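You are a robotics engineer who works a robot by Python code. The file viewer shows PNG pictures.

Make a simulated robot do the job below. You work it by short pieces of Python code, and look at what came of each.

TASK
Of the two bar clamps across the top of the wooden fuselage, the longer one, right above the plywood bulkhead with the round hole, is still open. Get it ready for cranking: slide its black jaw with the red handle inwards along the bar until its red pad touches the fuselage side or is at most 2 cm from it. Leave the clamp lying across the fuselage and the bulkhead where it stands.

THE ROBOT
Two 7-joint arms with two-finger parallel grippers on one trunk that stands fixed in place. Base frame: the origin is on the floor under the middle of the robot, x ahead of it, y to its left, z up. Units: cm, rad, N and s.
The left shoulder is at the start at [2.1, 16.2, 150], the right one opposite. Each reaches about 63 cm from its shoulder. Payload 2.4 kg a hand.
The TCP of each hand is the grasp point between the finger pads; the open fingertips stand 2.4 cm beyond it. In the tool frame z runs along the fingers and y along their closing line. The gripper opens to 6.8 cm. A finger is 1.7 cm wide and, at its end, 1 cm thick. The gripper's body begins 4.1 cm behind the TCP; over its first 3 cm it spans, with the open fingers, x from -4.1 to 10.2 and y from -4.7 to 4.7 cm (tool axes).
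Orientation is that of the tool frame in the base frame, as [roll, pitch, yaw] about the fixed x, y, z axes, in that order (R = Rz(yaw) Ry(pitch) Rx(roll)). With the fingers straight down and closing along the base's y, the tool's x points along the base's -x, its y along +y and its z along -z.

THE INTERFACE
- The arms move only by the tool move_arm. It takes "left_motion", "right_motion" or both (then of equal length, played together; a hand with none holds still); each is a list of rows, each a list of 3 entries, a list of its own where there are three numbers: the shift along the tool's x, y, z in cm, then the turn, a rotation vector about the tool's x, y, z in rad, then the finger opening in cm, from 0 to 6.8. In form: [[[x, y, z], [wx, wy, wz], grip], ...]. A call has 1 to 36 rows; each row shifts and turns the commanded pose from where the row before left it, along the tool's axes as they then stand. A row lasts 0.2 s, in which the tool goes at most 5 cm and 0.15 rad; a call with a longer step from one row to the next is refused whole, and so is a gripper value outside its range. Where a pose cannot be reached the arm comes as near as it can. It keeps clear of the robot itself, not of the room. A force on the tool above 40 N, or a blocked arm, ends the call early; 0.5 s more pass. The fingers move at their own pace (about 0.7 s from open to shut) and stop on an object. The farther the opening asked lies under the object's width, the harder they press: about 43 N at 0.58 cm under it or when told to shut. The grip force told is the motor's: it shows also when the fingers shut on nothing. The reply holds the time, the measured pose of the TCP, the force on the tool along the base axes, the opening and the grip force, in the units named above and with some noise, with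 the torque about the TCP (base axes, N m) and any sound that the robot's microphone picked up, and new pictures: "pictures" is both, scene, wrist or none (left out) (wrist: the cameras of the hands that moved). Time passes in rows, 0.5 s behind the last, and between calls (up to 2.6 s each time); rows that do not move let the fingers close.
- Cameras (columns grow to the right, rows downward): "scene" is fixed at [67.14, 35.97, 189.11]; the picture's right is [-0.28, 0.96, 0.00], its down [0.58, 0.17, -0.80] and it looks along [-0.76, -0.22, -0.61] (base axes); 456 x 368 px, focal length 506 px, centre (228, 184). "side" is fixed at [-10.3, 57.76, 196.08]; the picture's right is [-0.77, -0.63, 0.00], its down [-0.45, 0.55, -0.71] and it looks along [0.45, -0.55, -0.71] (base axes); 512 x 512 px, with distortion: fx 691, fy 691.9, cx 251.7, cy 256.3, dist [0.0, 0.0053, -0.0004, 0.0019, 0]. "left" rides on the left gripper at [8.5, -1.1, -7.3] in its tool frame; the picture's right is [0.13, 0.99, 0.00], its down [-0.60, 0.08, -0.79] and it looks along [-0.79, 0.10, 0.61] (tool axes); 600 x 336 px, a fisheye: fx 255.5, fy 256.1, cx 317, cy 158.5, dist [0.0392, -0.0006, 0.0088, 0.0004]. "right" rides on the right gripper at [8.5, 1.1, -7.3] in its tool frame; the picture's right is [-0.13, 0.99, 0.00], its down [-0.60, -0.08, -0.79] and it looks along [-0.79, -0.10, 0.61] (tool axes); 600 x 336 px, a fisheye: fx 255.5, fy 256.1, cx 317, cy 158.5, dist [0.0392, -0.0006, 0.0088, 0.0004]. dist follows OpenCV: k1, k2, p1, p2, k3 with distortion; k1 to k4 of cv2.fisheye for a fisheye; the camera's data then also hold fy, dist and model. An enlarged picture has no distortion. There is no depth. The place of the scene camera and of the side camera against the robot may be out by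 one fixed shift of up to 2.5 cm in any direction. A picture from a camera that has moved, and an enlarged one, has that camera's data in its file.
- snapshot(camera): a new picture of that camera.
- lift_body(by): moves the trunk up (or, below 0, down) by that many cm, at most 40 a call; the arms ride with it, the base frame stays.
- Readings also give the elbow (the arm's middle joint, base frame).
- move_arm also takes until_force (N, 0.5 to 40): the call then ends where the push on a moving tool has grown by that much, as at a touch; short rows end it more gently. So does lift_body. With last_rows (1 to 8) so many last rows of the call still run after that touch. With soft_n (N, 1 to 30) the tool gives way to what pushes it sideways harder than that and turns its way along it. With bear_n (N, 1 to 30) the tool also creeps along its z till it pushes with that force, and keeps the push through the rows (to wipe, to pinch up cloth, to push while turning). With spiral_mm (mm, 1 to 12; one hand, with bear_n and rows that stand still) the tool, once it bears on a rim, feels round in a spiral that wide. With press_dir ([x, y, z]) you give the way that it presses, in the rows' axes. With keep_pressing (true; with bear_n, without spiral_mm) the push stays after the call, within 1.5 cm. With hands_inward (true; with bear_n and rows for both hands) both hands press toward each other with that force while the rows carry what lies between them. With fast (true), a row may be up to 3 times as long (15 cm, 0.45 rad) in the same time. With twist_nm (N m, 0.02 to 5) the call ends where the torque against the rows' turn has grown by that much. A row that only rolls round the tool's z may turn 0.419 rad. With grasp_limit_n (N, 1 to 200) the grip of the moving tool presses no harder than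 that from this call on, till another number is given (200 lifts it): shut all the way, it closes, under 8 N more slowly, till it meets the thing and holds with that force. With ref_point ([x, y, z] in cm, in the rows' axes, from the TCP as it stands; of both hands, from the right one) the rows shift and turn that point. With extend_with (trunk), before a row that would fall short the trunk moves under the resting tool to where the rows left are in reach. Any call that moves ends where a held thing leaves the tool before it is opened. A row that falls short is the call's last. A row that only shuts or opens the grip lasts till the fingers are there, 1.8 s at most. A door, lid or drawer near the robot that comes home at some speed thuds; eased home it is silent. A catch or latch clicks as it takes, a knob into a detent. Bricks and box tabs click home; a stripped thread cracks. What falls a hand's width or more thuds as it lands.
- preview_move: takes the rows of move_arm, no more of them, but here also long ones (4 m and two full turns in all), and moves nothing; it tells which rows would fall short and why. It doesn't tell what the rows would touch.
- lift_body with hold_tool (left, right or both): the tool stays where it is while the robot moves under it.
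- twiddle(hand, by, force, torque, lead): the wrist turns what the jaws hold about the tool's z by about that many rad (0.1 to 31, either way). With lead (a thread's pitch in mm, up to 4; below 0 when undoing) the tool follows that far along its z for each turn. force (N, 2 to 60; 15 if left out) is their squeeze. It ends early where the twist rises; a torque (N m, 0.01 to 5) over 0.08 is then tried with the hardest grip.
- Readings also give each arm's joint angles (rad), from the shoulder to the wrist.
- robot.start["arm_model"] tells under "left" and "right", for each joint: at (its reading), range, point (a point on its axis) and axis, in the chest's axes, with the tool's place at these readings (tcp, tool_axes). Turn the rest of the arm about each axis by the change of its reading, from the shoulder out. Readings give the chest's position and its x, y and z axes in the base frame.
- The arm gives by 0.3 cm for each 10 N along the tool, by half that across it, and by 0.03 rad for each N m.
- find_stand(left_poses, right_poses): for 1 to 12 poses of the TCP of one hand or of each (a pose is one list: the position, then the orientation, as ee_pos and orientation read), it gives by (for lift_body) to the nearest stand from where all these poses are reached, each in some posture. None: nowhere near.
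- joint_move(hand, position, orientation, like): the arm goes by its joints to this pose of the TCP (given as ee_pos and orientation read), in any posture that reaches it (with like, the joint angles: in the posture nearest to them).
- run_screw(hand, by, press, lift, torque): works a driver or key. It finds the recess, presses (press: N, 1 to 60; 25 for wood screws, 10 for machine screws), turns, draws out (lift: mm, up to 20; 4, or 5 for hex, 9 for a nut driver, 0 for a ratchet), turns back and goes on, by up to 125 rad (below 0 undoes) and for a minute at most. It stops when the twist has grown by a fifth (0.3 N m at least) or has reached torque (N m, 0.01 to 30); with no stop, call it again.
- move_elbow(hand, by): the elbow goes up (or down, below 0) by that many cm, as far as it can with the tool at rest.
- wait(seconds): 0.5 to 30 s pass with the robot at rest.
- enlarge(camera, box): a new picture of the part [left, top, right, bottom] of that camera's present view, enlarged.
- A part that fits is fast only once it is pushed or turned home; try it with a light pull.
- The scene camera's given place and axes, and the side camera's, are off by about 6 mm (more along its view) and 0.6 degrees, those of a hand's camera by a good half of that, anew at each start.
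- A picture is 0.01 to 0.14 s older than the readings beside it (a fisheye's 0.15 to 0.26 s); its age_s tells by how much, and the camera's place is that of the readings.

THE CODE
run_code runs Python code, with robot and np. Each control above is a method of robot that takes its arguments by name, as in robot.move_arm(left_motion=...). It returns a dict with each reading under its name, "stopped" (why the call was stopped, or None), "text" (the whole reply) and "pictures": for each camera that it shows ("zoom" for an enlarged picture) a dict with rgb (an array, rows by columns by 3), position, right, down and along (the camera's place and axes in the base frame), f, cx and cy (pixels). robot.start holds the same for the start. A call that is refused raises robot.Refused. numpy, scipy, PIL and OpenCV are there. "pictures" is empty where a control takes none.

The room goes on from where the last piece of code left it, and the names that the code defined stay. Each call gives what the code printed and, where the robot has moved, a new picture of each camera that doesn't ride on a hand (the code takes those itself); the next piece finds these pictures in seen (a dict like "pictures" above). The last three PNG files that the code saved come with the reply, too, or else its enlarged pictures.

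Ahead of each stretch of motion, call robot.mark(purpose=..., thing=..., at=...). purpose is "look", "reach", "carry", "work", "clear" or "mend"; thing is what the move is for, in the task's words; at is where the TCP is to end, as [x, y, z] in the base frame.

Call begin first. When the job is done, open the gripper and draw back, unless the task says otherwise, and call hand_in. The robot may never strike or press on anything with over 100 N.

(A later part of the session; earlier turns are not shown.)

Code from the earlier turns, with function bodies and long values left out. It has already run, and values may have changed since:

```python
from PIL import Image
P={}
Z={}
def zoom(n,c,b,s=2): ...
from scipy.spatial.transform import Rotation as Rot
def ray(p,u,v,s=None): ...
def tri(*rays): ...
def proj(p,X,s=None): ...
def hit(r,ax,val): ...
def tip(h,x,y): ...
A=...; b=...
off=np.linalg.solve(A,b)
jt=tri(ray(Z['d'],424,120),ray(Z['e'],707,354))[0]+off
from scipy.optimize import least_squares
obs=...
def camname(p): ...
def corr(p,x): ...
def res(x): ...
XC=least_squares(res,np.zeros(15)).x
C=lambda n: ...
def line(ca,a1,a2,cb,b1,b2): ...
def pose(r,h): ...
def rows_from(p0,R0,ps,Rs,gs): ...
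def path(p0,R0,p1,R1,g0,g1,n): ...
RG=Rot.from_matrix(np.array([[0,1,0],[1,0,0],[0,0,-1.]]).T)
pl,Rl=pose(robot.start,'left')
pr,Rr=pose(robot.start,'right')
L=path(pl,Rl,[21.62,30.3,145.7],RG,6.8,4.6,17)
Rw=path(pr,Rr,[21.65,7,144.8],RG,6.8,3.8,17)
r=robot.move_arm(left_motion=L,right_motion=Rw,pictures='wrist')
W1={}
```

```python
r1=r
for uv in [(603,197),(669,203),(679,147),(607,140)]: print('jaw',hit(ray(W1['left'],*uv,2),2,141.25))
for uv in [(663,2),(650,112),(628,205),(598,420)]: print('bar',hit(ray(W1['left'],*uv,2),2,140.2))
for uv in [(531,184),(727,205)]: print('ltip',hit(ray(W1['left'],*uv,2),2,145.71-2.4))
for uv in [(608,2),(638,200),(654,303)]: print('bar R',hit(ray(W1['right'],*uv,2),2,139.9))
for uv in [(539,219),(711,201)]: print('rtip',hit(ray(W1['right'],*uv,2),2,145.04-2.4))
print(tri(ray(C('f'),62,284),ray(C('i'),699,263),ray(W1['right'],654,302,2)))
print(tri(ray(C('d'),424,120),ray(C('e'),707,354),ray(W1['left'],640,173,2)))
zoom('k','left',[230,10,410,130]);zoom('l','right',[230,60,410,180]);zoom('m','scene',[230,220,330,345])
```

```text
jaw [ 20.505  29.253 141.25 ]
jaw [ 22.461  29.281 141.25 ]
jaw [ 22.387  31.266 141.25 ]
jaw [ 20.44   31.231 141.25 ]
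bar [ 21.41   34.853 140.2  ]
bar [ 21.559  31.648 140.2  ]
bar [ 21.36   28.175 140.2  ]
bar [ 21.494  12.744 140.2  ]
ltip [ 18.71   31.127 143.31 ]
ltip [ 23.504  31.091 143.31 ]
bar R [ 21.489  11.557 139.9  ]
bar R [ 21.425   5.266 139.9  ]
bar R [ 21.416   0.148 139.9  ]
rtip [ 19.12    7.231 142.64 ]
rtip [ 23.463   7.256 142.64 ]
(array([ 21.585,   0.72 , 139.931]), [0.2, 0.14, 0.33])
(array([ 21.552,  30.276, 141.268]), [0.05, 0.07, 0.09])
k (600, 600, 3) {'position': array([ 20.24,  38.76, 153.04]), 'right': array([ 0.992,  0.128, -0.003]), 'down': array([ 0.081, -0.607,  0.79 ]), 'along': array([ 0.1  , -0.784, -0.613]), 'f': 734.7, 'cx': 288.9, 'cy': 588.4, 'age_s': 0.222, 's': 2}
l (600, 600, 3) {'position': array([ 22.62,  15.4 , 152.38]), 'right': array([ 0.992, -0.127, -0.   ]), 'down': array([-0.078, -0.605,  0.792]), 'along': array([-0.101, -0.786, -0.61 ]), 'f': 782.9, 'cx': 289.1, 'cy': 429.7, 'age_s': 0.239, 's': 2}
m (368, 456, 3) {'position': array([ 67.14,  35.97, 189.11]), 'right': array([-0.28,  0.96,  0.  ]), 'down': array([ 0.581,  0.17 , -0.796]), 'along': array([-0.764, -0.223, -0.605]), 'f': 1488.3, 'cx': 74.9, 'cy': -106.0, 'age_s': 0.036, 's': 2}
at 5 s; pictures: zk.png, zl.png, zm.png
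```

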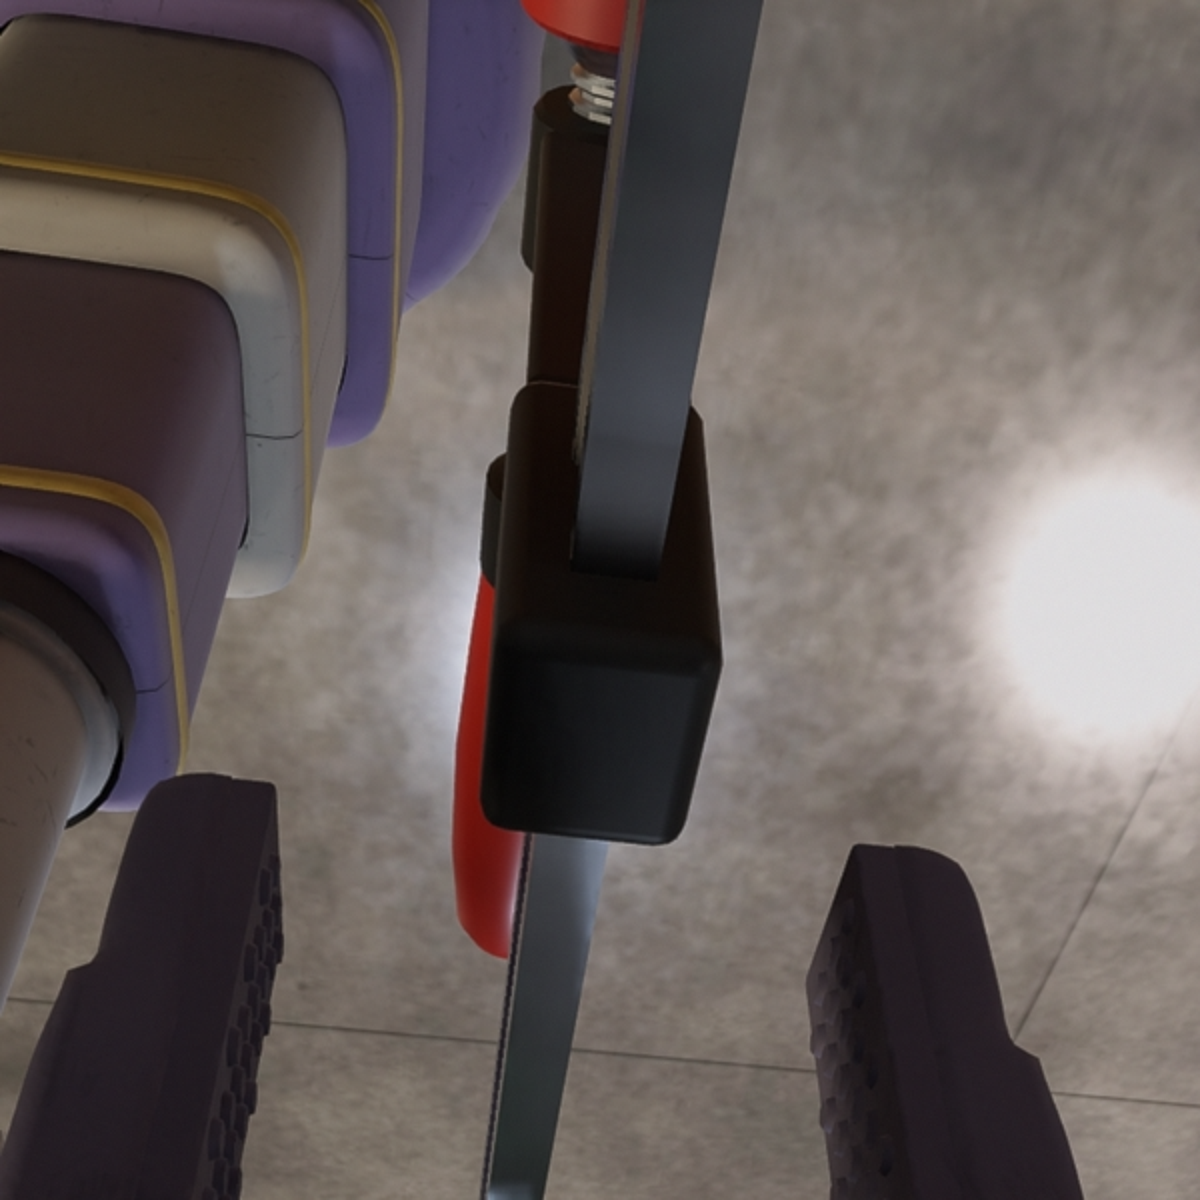

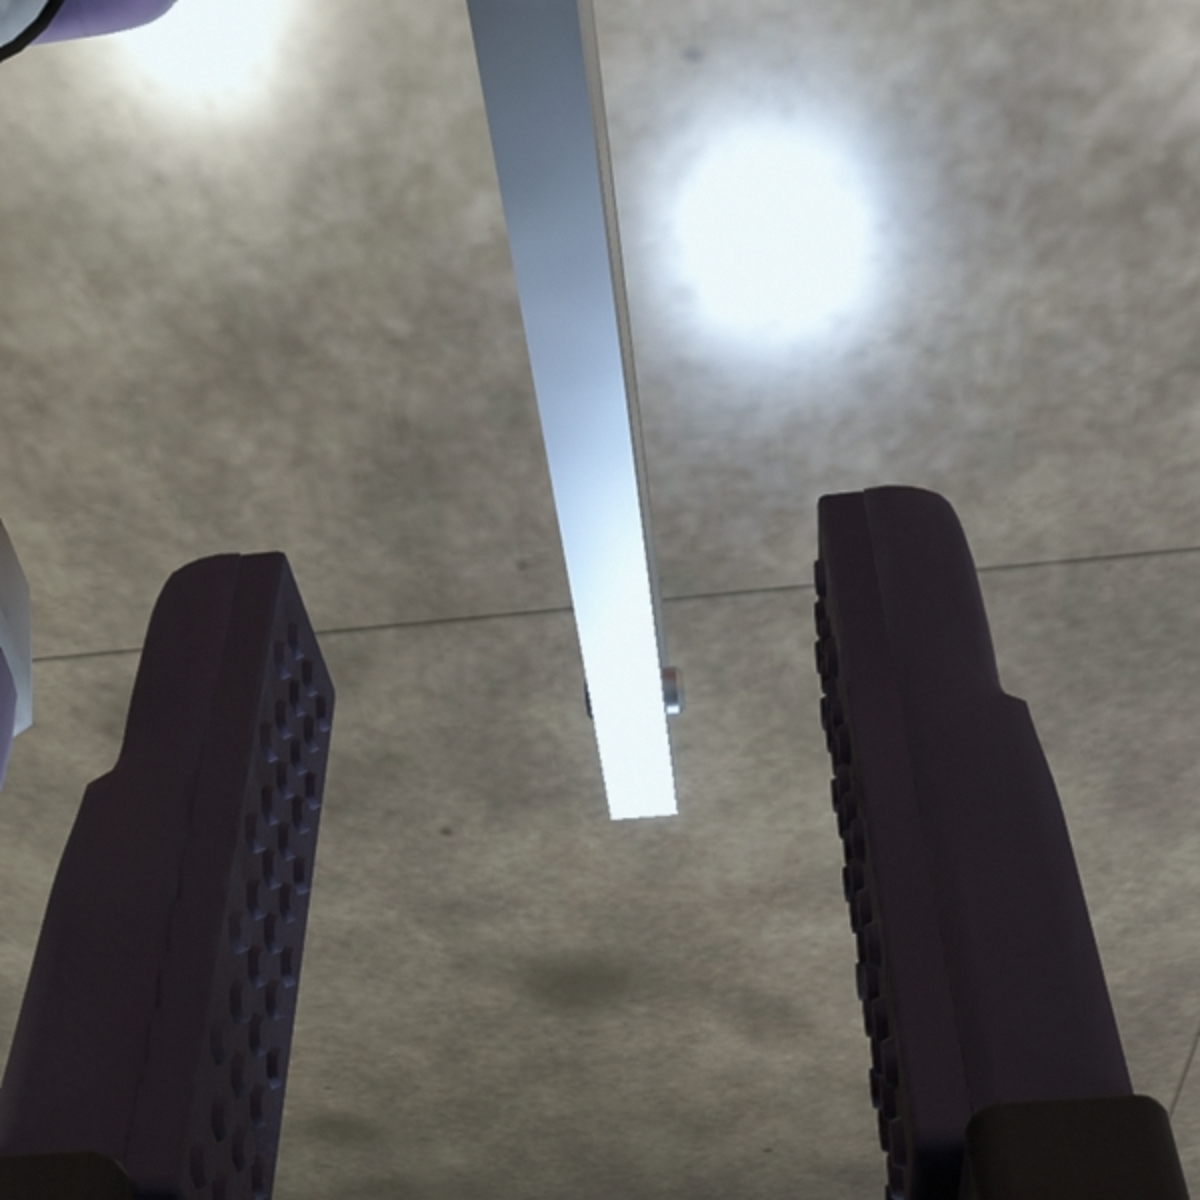

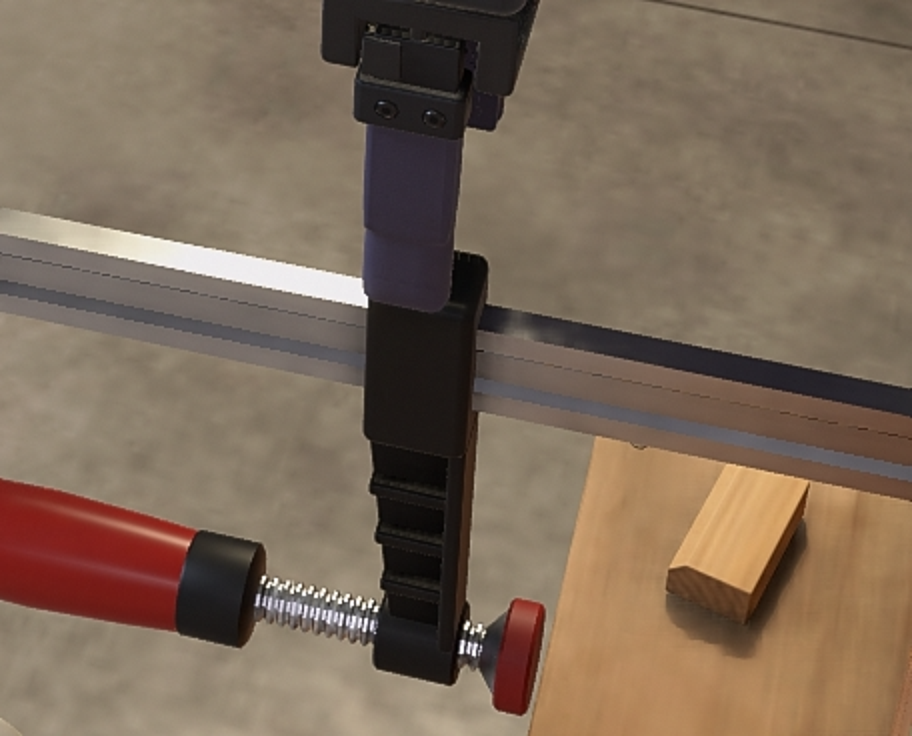

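```python
def lin(d,g0,g1,n,R=RG):
    t=np.arange(0,n+1)/n; s=t*t*(3-2*t); dl=R.inv().apply(np.array(d,float))
    return [[(dl*(s[i+1]-s[i])).tolist(),[0,0,0],float(g0+(g1-g0)*s[i+1])] for i in range(n)]
robot.mark(purpose='reach',thing='black jaw and bar of the longer bar clamp',at=[21.65,30.3,139.4])
r=robot.move_arm(left_motion=lin([0.33,0,-6.3],4.6,3.6,7),right_motion=lin([0.2,0,-5.9],3.8,2.4,7),pictures='wrist');print(r['text'])
zoom('k','left',[230,60,410,200],1);zoom('l','right',[230,60,410,200],1);zoom('m','scene',[230,220,330,345])
```

```text
time: 6.4
left_ee_pos: [21.82, 30.18, 139.52]
left_orientation: [3.141, -0.003, 1.572]
left_ft_force: [-0.4, 0.3, 0.4]
left_wrist_torque: [0.01, 0.02, 0.02]
left_grip_width: 3.67
left_gripper_force: 0.0
left_joint angles: [0.524, 1.841, -0.365, 2.258, 1.854, -1.553, -1.004]
left_elbow: [1.53, 39.73, 155.83]
right_ee_pos: [21.7, 6.77, 138.93]
right_orientation: [-3.139, -0.005, 1.57]
right_ft_force: [0.1, -0.2, -0.5]
right_wrist_torque: [-0.01, 0.02, 0.02]
right_grip_width: 2.42
right_gripper_force: 0.1
right_joint angles: [2.22, 0.033, -1.866, 1.951, -1.014, 1.127, 0.122]
right_elbow: [21.66, -14.5, 163.78]
left joints allow a turn about the tool's z of: [1.92, -4.363]
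right joints allow a turn about the tool's z of: [3.491, -3.316]
trunk travel left (down, up): [-71.2, 13.7]
chest position: [0.55, 0.4, 149.86]
chest axes: [[1.0, 0.0, -0.0051], [0.0, 1.0, -0.0025], [0.0051, 0.0025, 1.0]]
k (600, 600, 3) {'position': array([ 20.69,  38.66, 146.68]), 'right': array([ 0.992,  0.129, -0.001]), 'down': array([ 0.079, -0.606,  0.791]), 'along': array([ 0.102, -0.785, -0.611]), 'f': 782.9, 'cx': 289.1, 'cy': 397.5, 'age_s': 0.21, 's': 1}
l (600, 600, 3) {'position': array([ 22.95,  15.16, 146.4 ]), 'right': array([ 0.992, -0.129, -0.004]), 'down': array([-0.076, -0.609,  0.79 ]), 'along': array([-0.104, -0.783, -0.613]), 'f': 782.9, 'cx': 289.1, 'cy': 397.5, 'age_s': 0.26, 's': 1}
m (368, 456, 3) {'position': array([ 67.14,  35.97, 189.11]), 'right': array([-0.28,  0.96,  0.  ]), 'down': array([ 0.581,  0.17 , -0.796]), 'along': array([-0.764, -0.223, -0.605]), 'f': 1488.3, 'cx': 74.9, 'cy': -106.0, 'age_s': 0.024, 's': 2}
at 6 s; pictures: scene, side, zk.png, zl.png, zm.png
```

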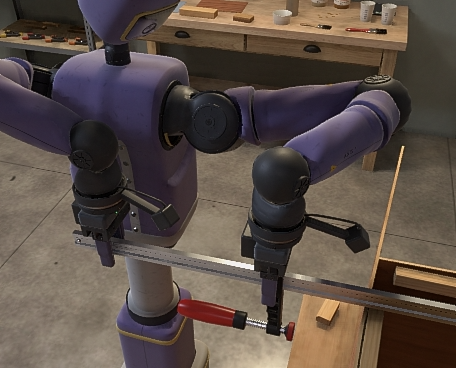

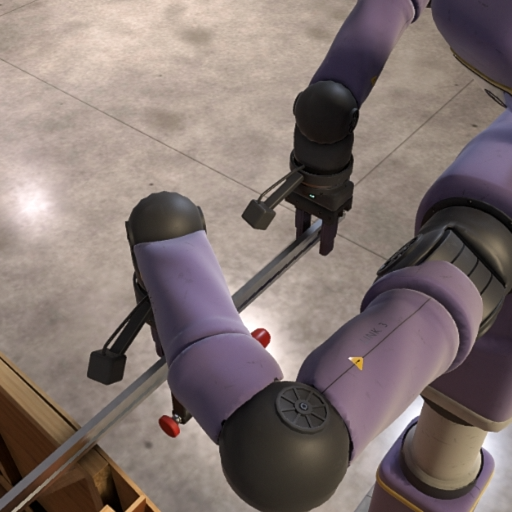

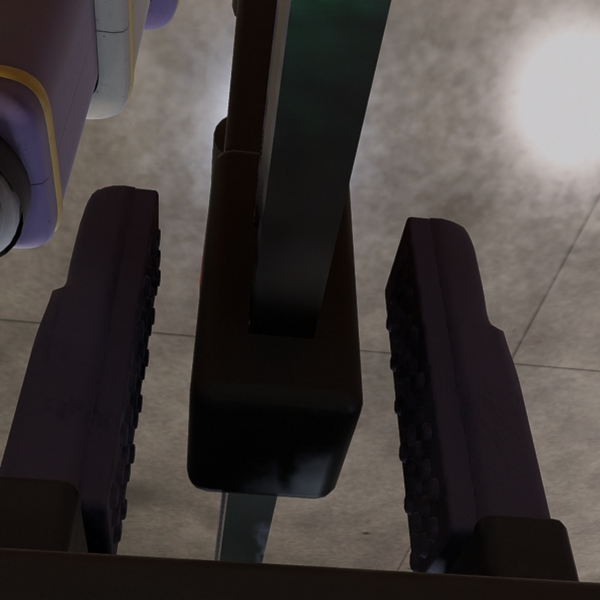

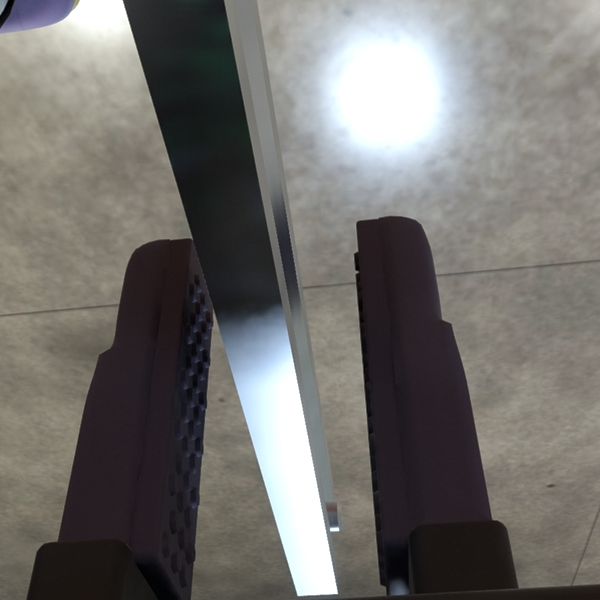

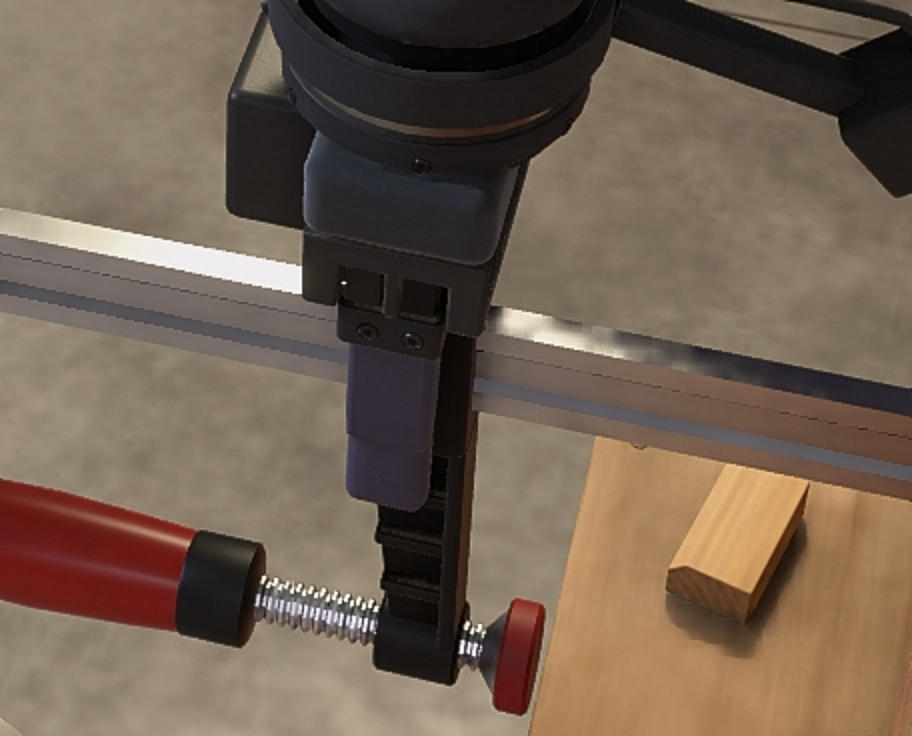

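```python
robot.mark(purpose='reach',thing='black jaw and bar of the longer bar clamp',at=[21.7,30.2,139.5])
r=robot.move_arm(left_motion=[[[0,0,0],[0,0,0],0]],right_motion=[[[0,0,0],[0,0,0],0]],grasp_limit_n=28,pictures='wrist');print(r['text'])
zoom('k','left',[230,60,410,200],1);zoom('n','side',[0,250,260,510]);zoom('m','scene',[230,220,400,368])
```

```text
time: 7.6
left_ee_pos: [21.7, 30.29, 139.59]
left_orientation: [-3.137, 0.0, 1.572]
left_ft_force: [-2.5, 0.6, -0.6]
left_mean force: [-1.41, 0.41, -0.01]
left_wrist_torque: [0.04, -0.02, 0.02]
left_grip_width: 2.08
left_gripper_force: 25.5
left_joint angles: [0.52, 1.834, -0.361, 2.255, 1.854, -1.559, -1.002]
left_elbow: [1.52, 39.46, 155.72]
right_ee_pos: [21.68, 6.78, 138.94]
right_orientation: [3.141, -0.004, 1.571]
right_ft_force: [0.1, -0.5, 0.1]
right_mean force: [0.33, -0.47, 0.08]
right_wrist_torque: [0.03, 0.03, 0.02]
right_grip_width: 0.81
right_gripper_force: 34.4
right_joint angles: [2.218, 0.031, -1.868, 1.944, -1.014, 1.131, 0.117]
right_elbow: [21.71, -14.22, 163.71]
left joints allow a turn about the tool's z of: [1.92, -4.363]
right joints allow a turn about the tool's z of: [3.491, -3.316]
trunk travel left (down, up): [-71.2, 13.7]
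chest position: [0.23, 0.3, 149.87]
chest axes: [[1.0, 0.0001, -0.004], [-0.0001, 1.0, -0.0023], [0.004, 0.0023, 1.0]]
k (600, 600, 3) {'position': array([ 20.51,  38.66, 146.71]), 'right': array([ 0.992,  0.128, -0.002]), 'down': array([ 0.08 , -0.606,  0.791]), 'along': array([ 0.1  , -0.785, -0.612]), 'f': 782.9, 'cx': 289.1, 'cy': 397.5, 'age_s': 0.212, 's': 1}
n (512, 512, 3) {'position': array([-10.3 ,  57.76, 196.08]), 'right': array([-0.775, -0.632,  0.   ]), 'down': array([-0.448,  0.548, -0.707]), 'along': array([ 0.447, -0.547, -0.708]), 'f': 1356.9, 'cx': 495.5, 'cy': 12.9, 'age_s': 0.021, 's': 2}
m (368, 456, 3) {'position': array([ 67.14,  35.97, 189.11]), 'right': array([-0.28,  0.96,  0.  ]), 'down': array([ 0.581,  0.17 , -0.796]), 'along': array([-0.764, -0.223, -0.605]), 'f': 1257.0, 'cx': 11.7, 'cy': -89.5, 'age_s': 0.027, 's': 2}
at 8 s; pictures: scene, side, zk.png, zn.png, zm.png
```

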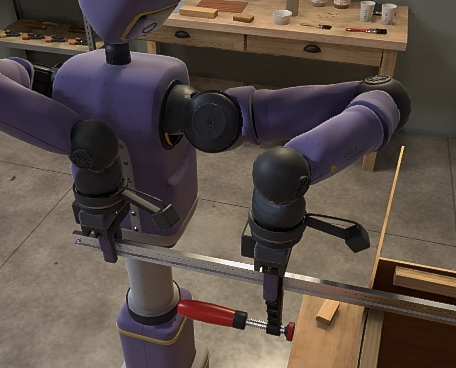

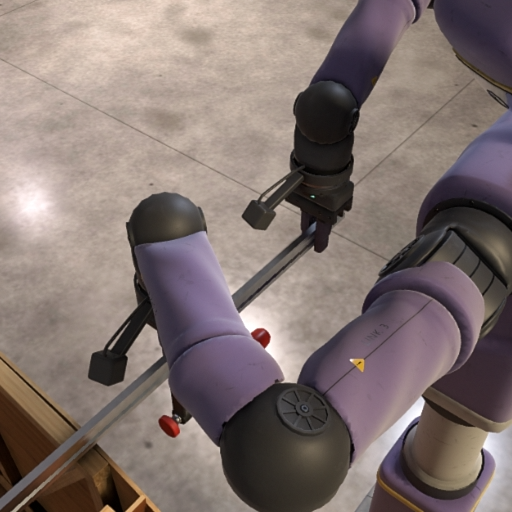

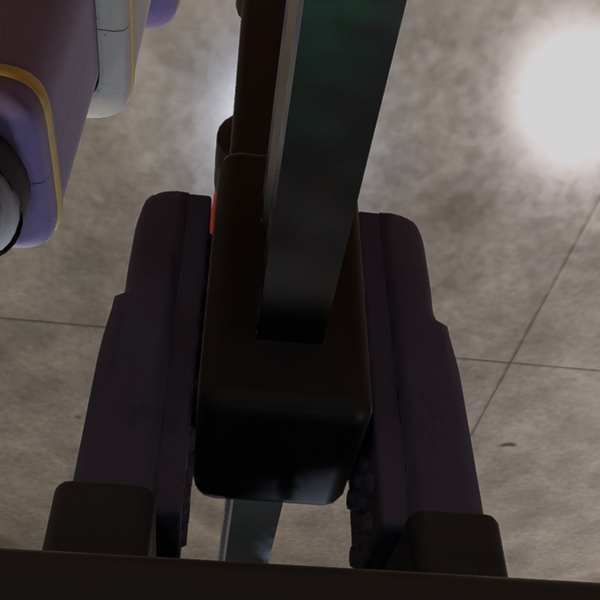

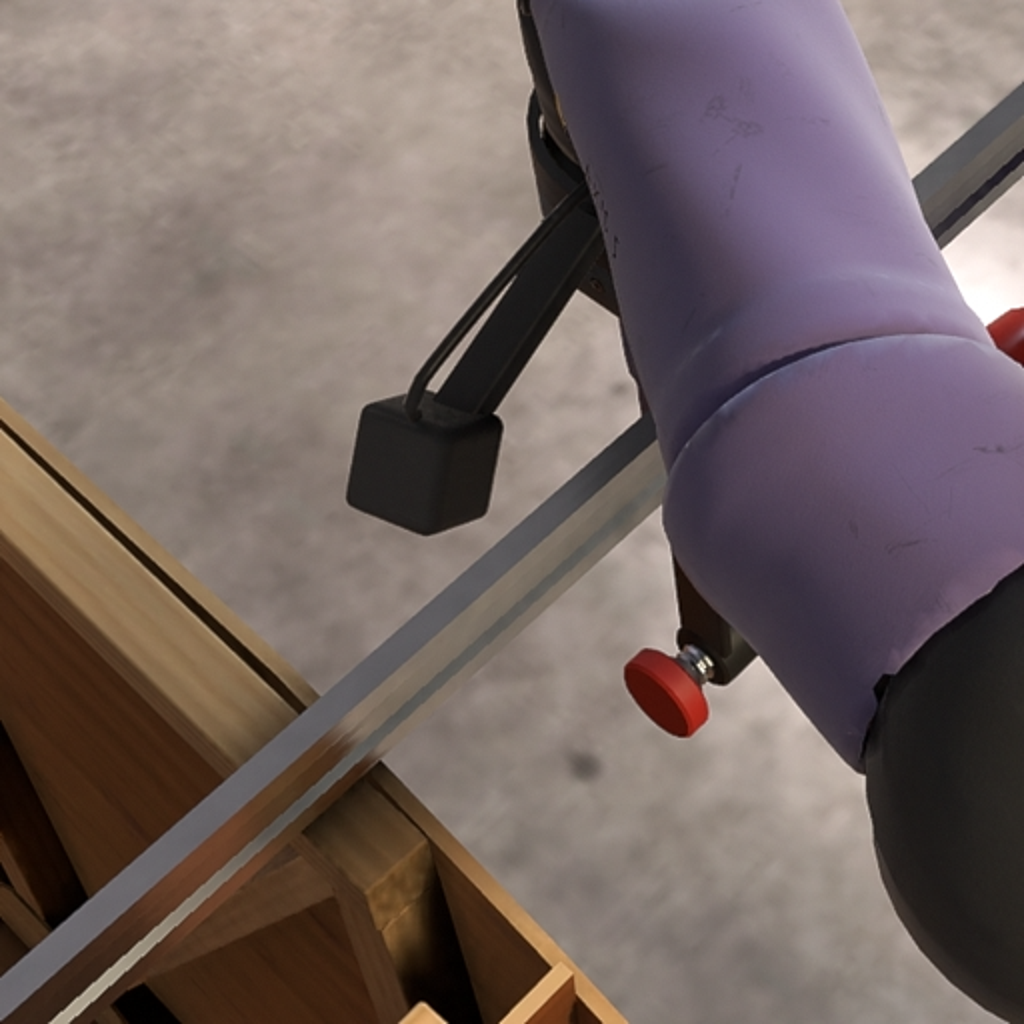

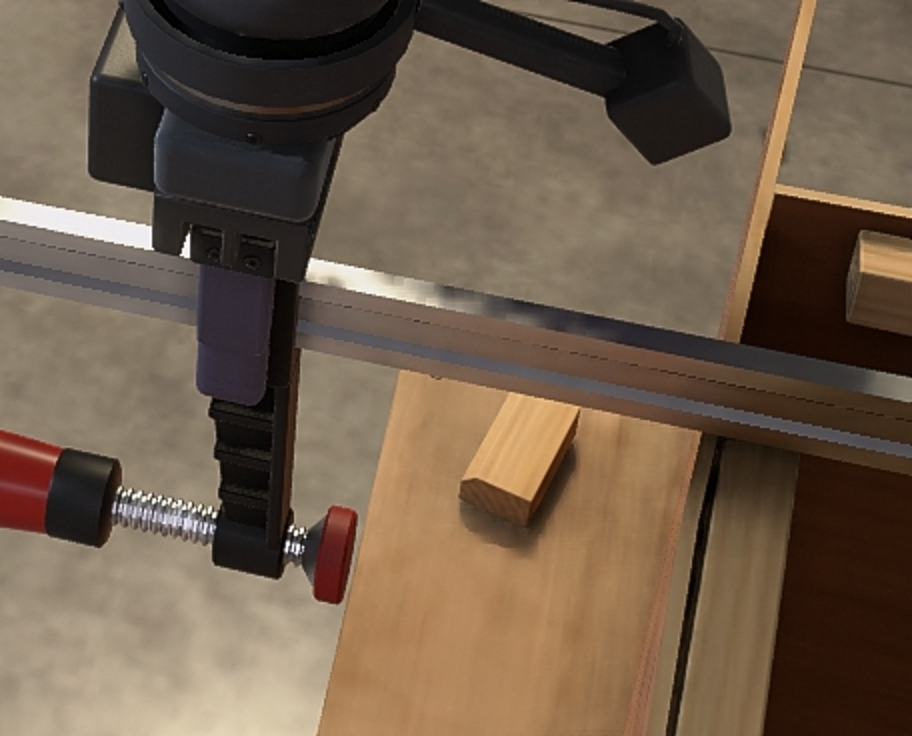

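```python
robot.mark(purpose='work',thing='black jaw with the red handle',at=[21.7,38.25,139.65])
r=robot.move_arm(left_motion=lin([0,7.95,0.1],0,0,20),until_force=16,pictures='wrist');print(r['text'])
zoom('n','side',[0,250,260,510]);zoom('m','scene',[260,230,430,368])
```

```text
time: 12.1
left_ee_pos: [21.69, 38.09, 139.58]
left_orientation: [-3.141, 0.005, 1.571]
left_ft_force: [0.1, -5.8, 0.2]
left_wrist_torque: [-0.07, -0.08, 0.06]
left_grip_width: 2.08
left_gripper_force: 25.9
left_joint angles: [0.632, 1.97, -0.628, 1.979, 1.883, -1.48, -1.414]
left_elbow: [-0.97, 39.11, 157.35]
right_ee_pos: [21.68, 6.75, 138.98]
right_orientation: [3.141, -0.006, 1.573]
right_ft_force: [-0.9, 3.0, 0.2]
right_wrist_torque: [0.03, 0.03, 0.05]
right_grip_width: 0.81
right_gripper_force: 34.4
right_joint angles: [2.22, 0.024, -1.864, 1.944, -1.014, 1.129, 0.122]
right_elbow: [21.47, -14.08, 163.35]
left joints allow a turn about the tool's z of: [1.571, -4.887]
trunk travel left (down, up): [-71.2, 13.7]
chest position: [0.5, 0.16, 149.8]
chest axes: [[1.0, 0.0, -0.0053], [0.0, 1.0, -0.0017], [0.0053, 0.0017, 1.0]]
n (512, 512, 3) {'position': array([-10.3 ,  57.76, 196.08]), 'right': array([-0.775, -0.632,  0.   ]), 'down': array([-0.448,  0.548, -0.707]), 'along': array([ 0.447, -0.547, -0.708]), 'f': 1356.9, 'cx': 495.5, 'cy': 12.9, 'age_s': 0.015, 's': 2}
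m (368, 456, 3) {'position': array([ 67.14,  35.97, 189.11]), 'right': array([-0.28,  0.96,  0.  ]), 'down': array([ 0.581,  0.17 , -0.796]), 'along': array([-0.764, -0.223, -0.605]), 'f': 1348.1, 'cx': -84.0, 'cy': -122.7, 'age_s': 0.02, 's': 2}
at 12 s; pictures: scene, side, zn.png, zm.png
```

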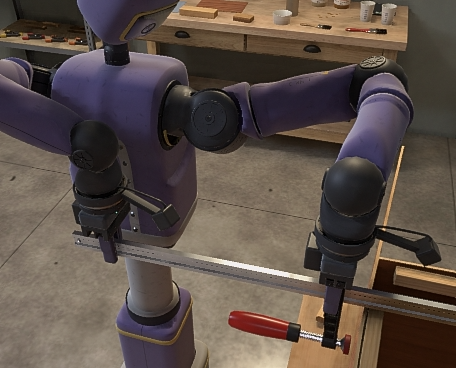

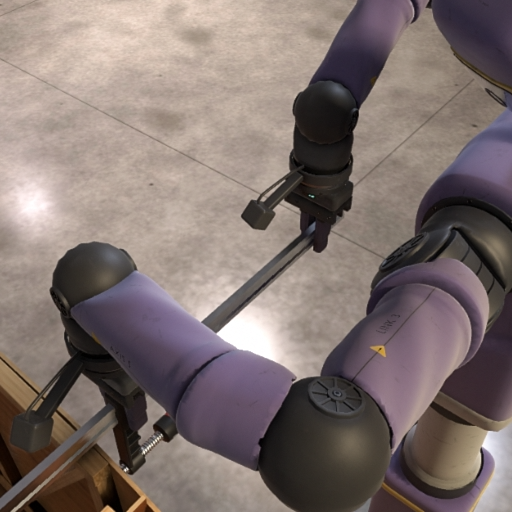

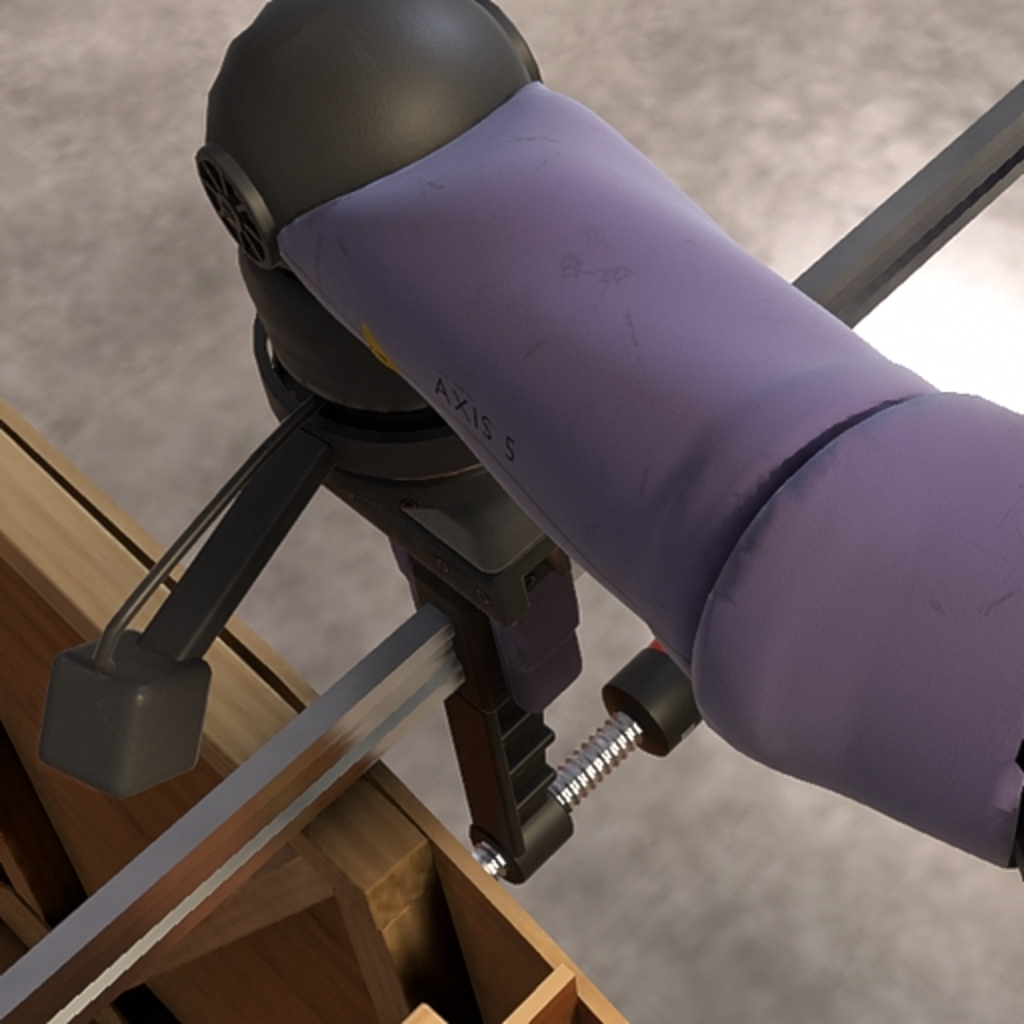

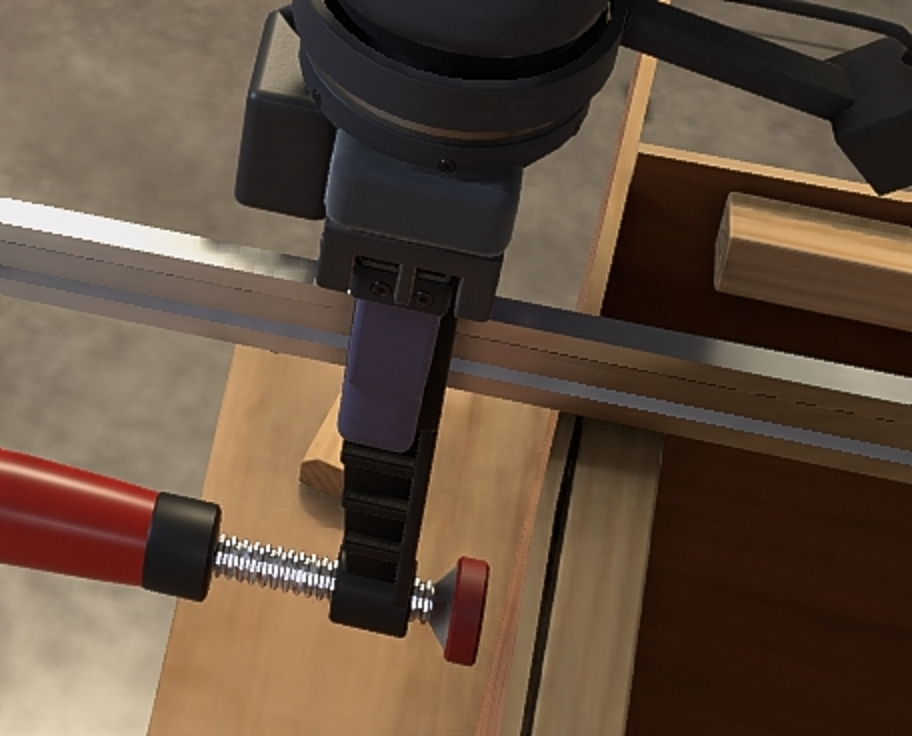

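```python
zoom('o','scene',[320,315,385,368])
pad=hit(ray(C('m'),481,612),0,21.65);print('pad face',pad)
for uv in [(500,614),(519,617)]: print('side bounds',hit(ray(C('m'),*uv),2,pad[2]))
```

```text
o (368, 456, 3) {'position': array([ 67.14,  35.97, 189.11]), 'right': array([-0.28,  0.96,  0.  ]), 'down': array([ 0.581,  0.17 , -0.796]), 'along': array([-0.764, -0.223, -0.605]), 'f': 3510.1, 'cx': -636.5, 'cy': -909.6, 'age_s': 0.02, 's': 2}
pad face [ 21.65   41.478 129.059]
side bounds [ 21.573  41.958 129.059]
side bounds [ 21.526  42.439 129.059]
at 12 s; pictures: zo.png
```

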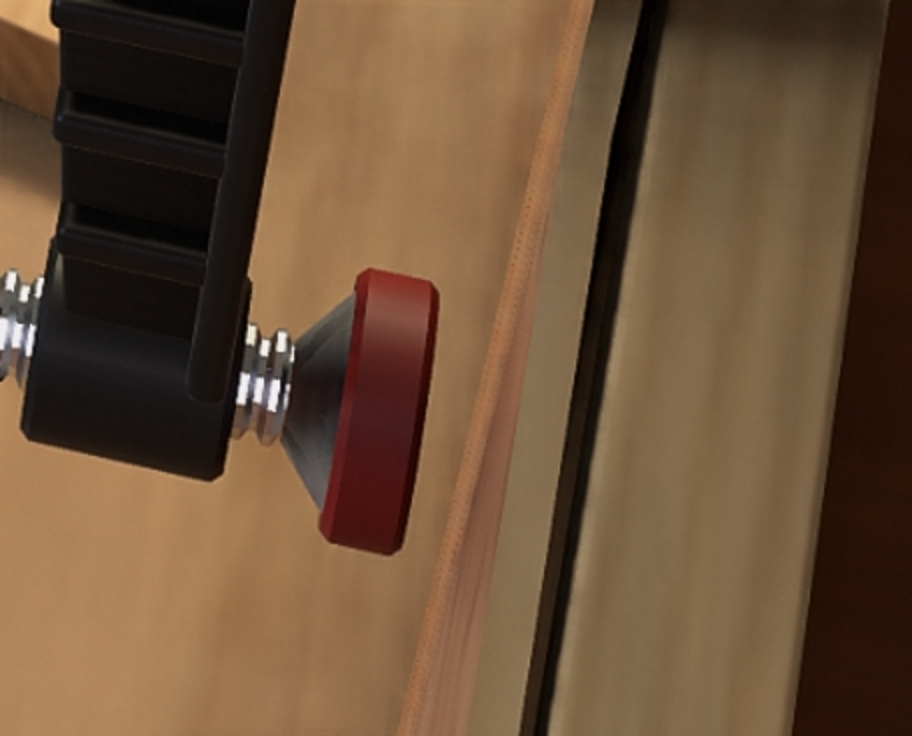

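```python
robot.mark(purpose='clear',thing='longer bar clamp',at=[21.7,38.2,151.6])
z=[[0,0,0],[0,0,0]]
L=[z+[4.2]]; Rw=[z+[3.0]]
r=robot.move_arm(left_motion=L,right_motion=Rw)
print(r['stopped'],r['left_grip_width'],r['right_grip_width'],r['left_ft_force'],r['right_ft_force'])
if r['left_grip_width']>3.5 and r['right_grip_width']>2.3:
    r=robot.move_arm(left_motion=lin([0,0,12],4.2,6.8,9),right_motion=lin([0,0,12],3.0,6.8,9),pictures='wrist');print(r['text'])
    zoom('o2','scene',[320,315,385,368]);zoom('n2','side',[0,250,260,510])
    Image.fromarray(robot.snapshot(camera='left')['pictures']['left']['rgb']).resize((1200,672),Image.LANCZOS).save('left.png')
```

```text
None 4.19 3.02 [-0.1, 0.4, 0.5] [0.7, 0.3, 0.1]
time: 15.6
left_ee_pos: [21.57, 38.15, 151.56]
left_orientation: [-3.141, 0.003, 1.568]
left_ft_force: [-0.2, -0.3, -0.1]
left_wrist_torque: [0.01, 0.02, 0.0]
left_grip_width: 6.79
left_gripper_force: 0.0
left_joint angles: [0.379, 2.143, -0.122, 1.702, 2.147, -1.772, -1.529]
left_elbow: [-0.25, 36.45, 162.6]
right_ee_pos: [21.7, 6.74, 150.74]
right_orientation: [3.14, -0.004, 1.573]
right_ft_force: [0.4, -0.1, -0.2]
right_wrist_torque: [-0.03, 0.0, 0.0]
right_grip_width: 6.69
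right_gripper_force: 0.1
right_joint angles: [2.379, 0.094, -1.637, 1.693, -0.775, 1.499, -0.03]
right_elbow: [19.01, -15.91, 166.85]
left joints allow a turn about the tool's z of: [1.571, -4.712]
right joints allow a turn about the tool's z of: [3.665, -3.142]
trunk travel left (down, up): [-71.1, 13.8]
chest position: [0.41, 0.36, 149.88]
chest axes: [[1.0, 0.0, -0.0049], [0.0, 1.0, -0.0024], [0.0049, 0.0024, 1.0]]
o2 (368, 456, 3) {'position': array([ 67.14,  35.97, 189.11]), 'right': array([-0.28,  0.96,  0.  ]), 'down': array([ 0.581,  0.17 , -0.796]), 'along': array([-0.764, -0.223, -0.605]), 'f': 3510.1, 'cx': -636.5, 'cy': -909.6, 'age_s': 0.019, 's': 2}
n2 (512, 512, 3) {'position': array([-10.3 ,  57.76, 196.08]), 'right': array([-0.775, -0.632,  0.   ]), 'down': array([-0.448,  0.548, -0.707]), 'along': array([ 0.447, -0.547, -0.708]), 'f': 1356.9, 'cx': 495.5, 'cy': 12.9, 'age_s': 0.047, 's': 2}
at 16 s; pictures: scene, side, zo2.png, zn2.png, left.png
```

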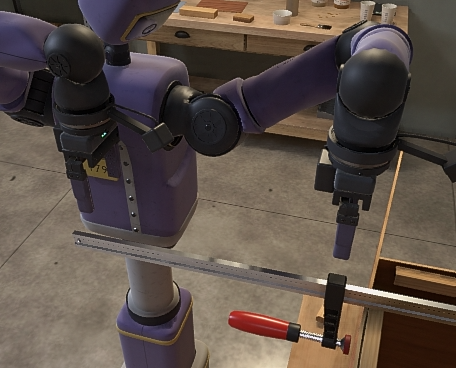

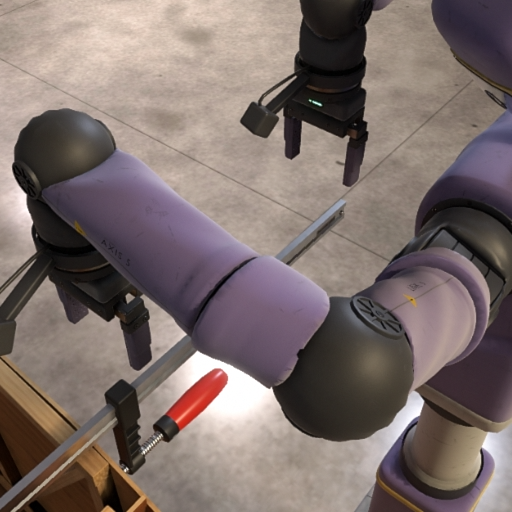

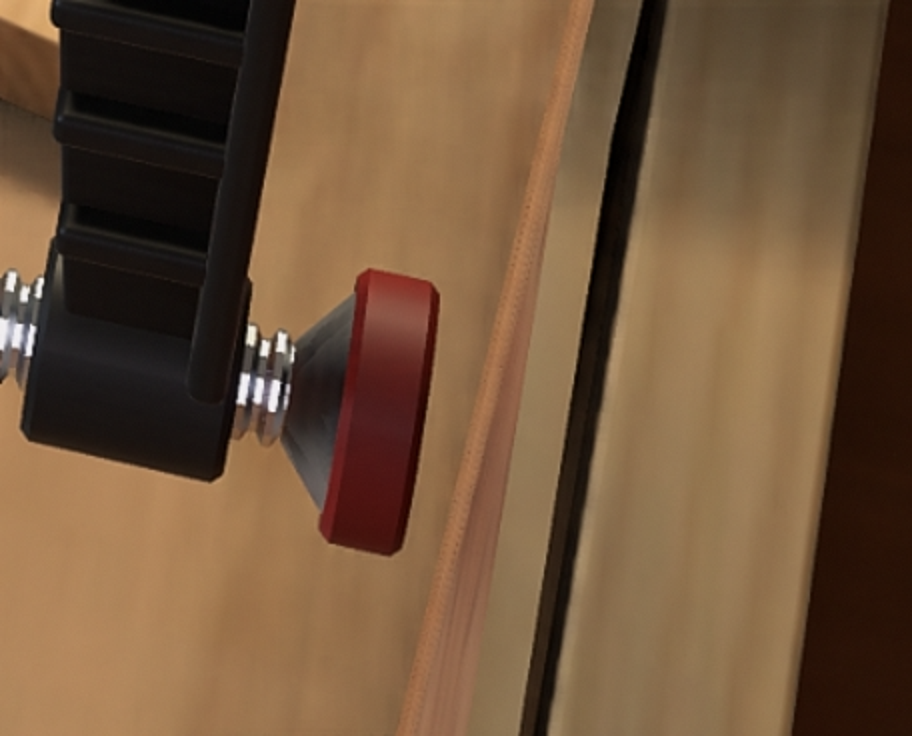

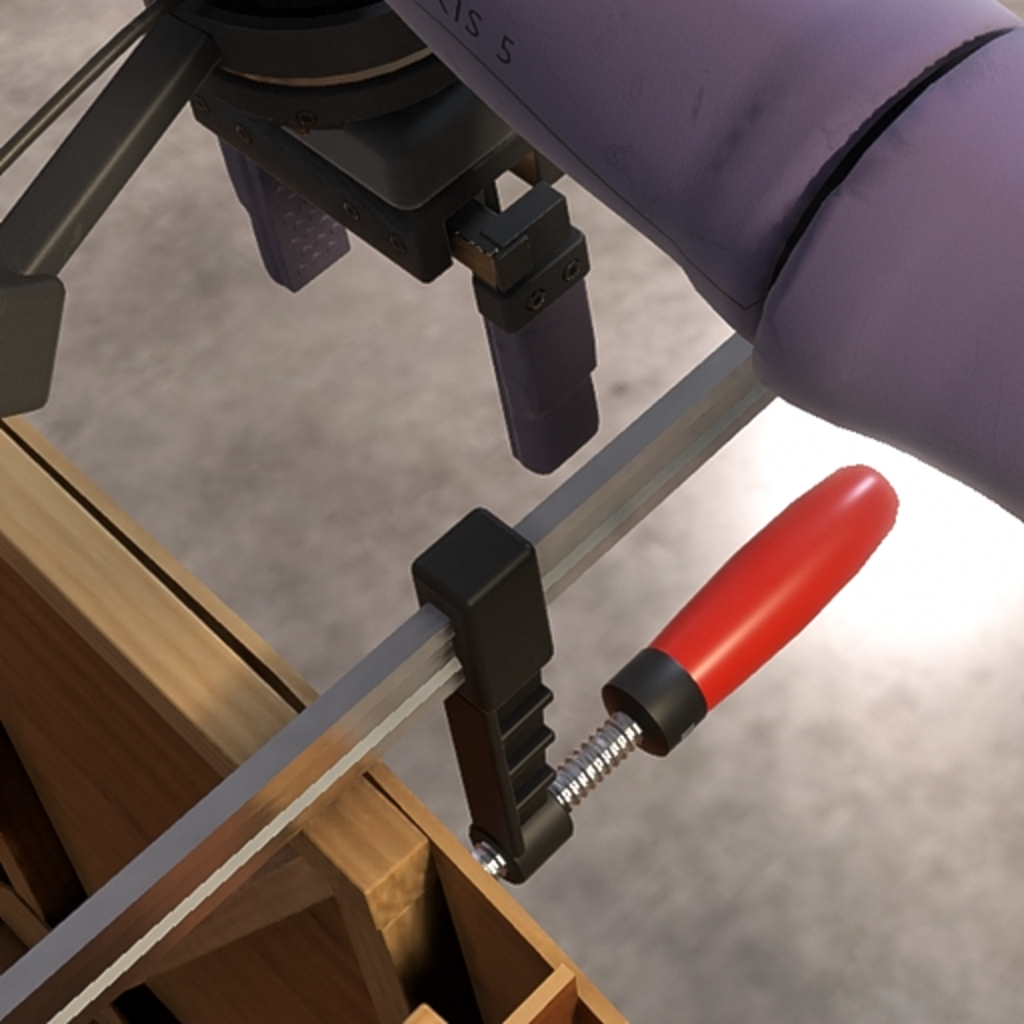

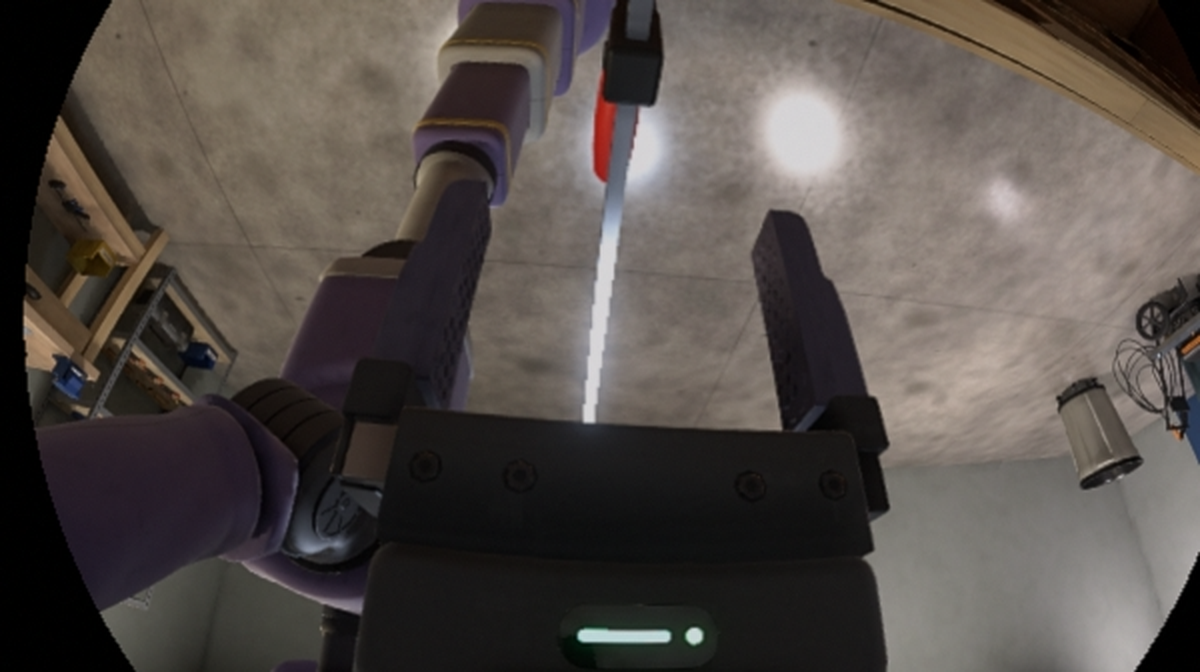

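Request:
hand_in()

```text
Handed in.
```

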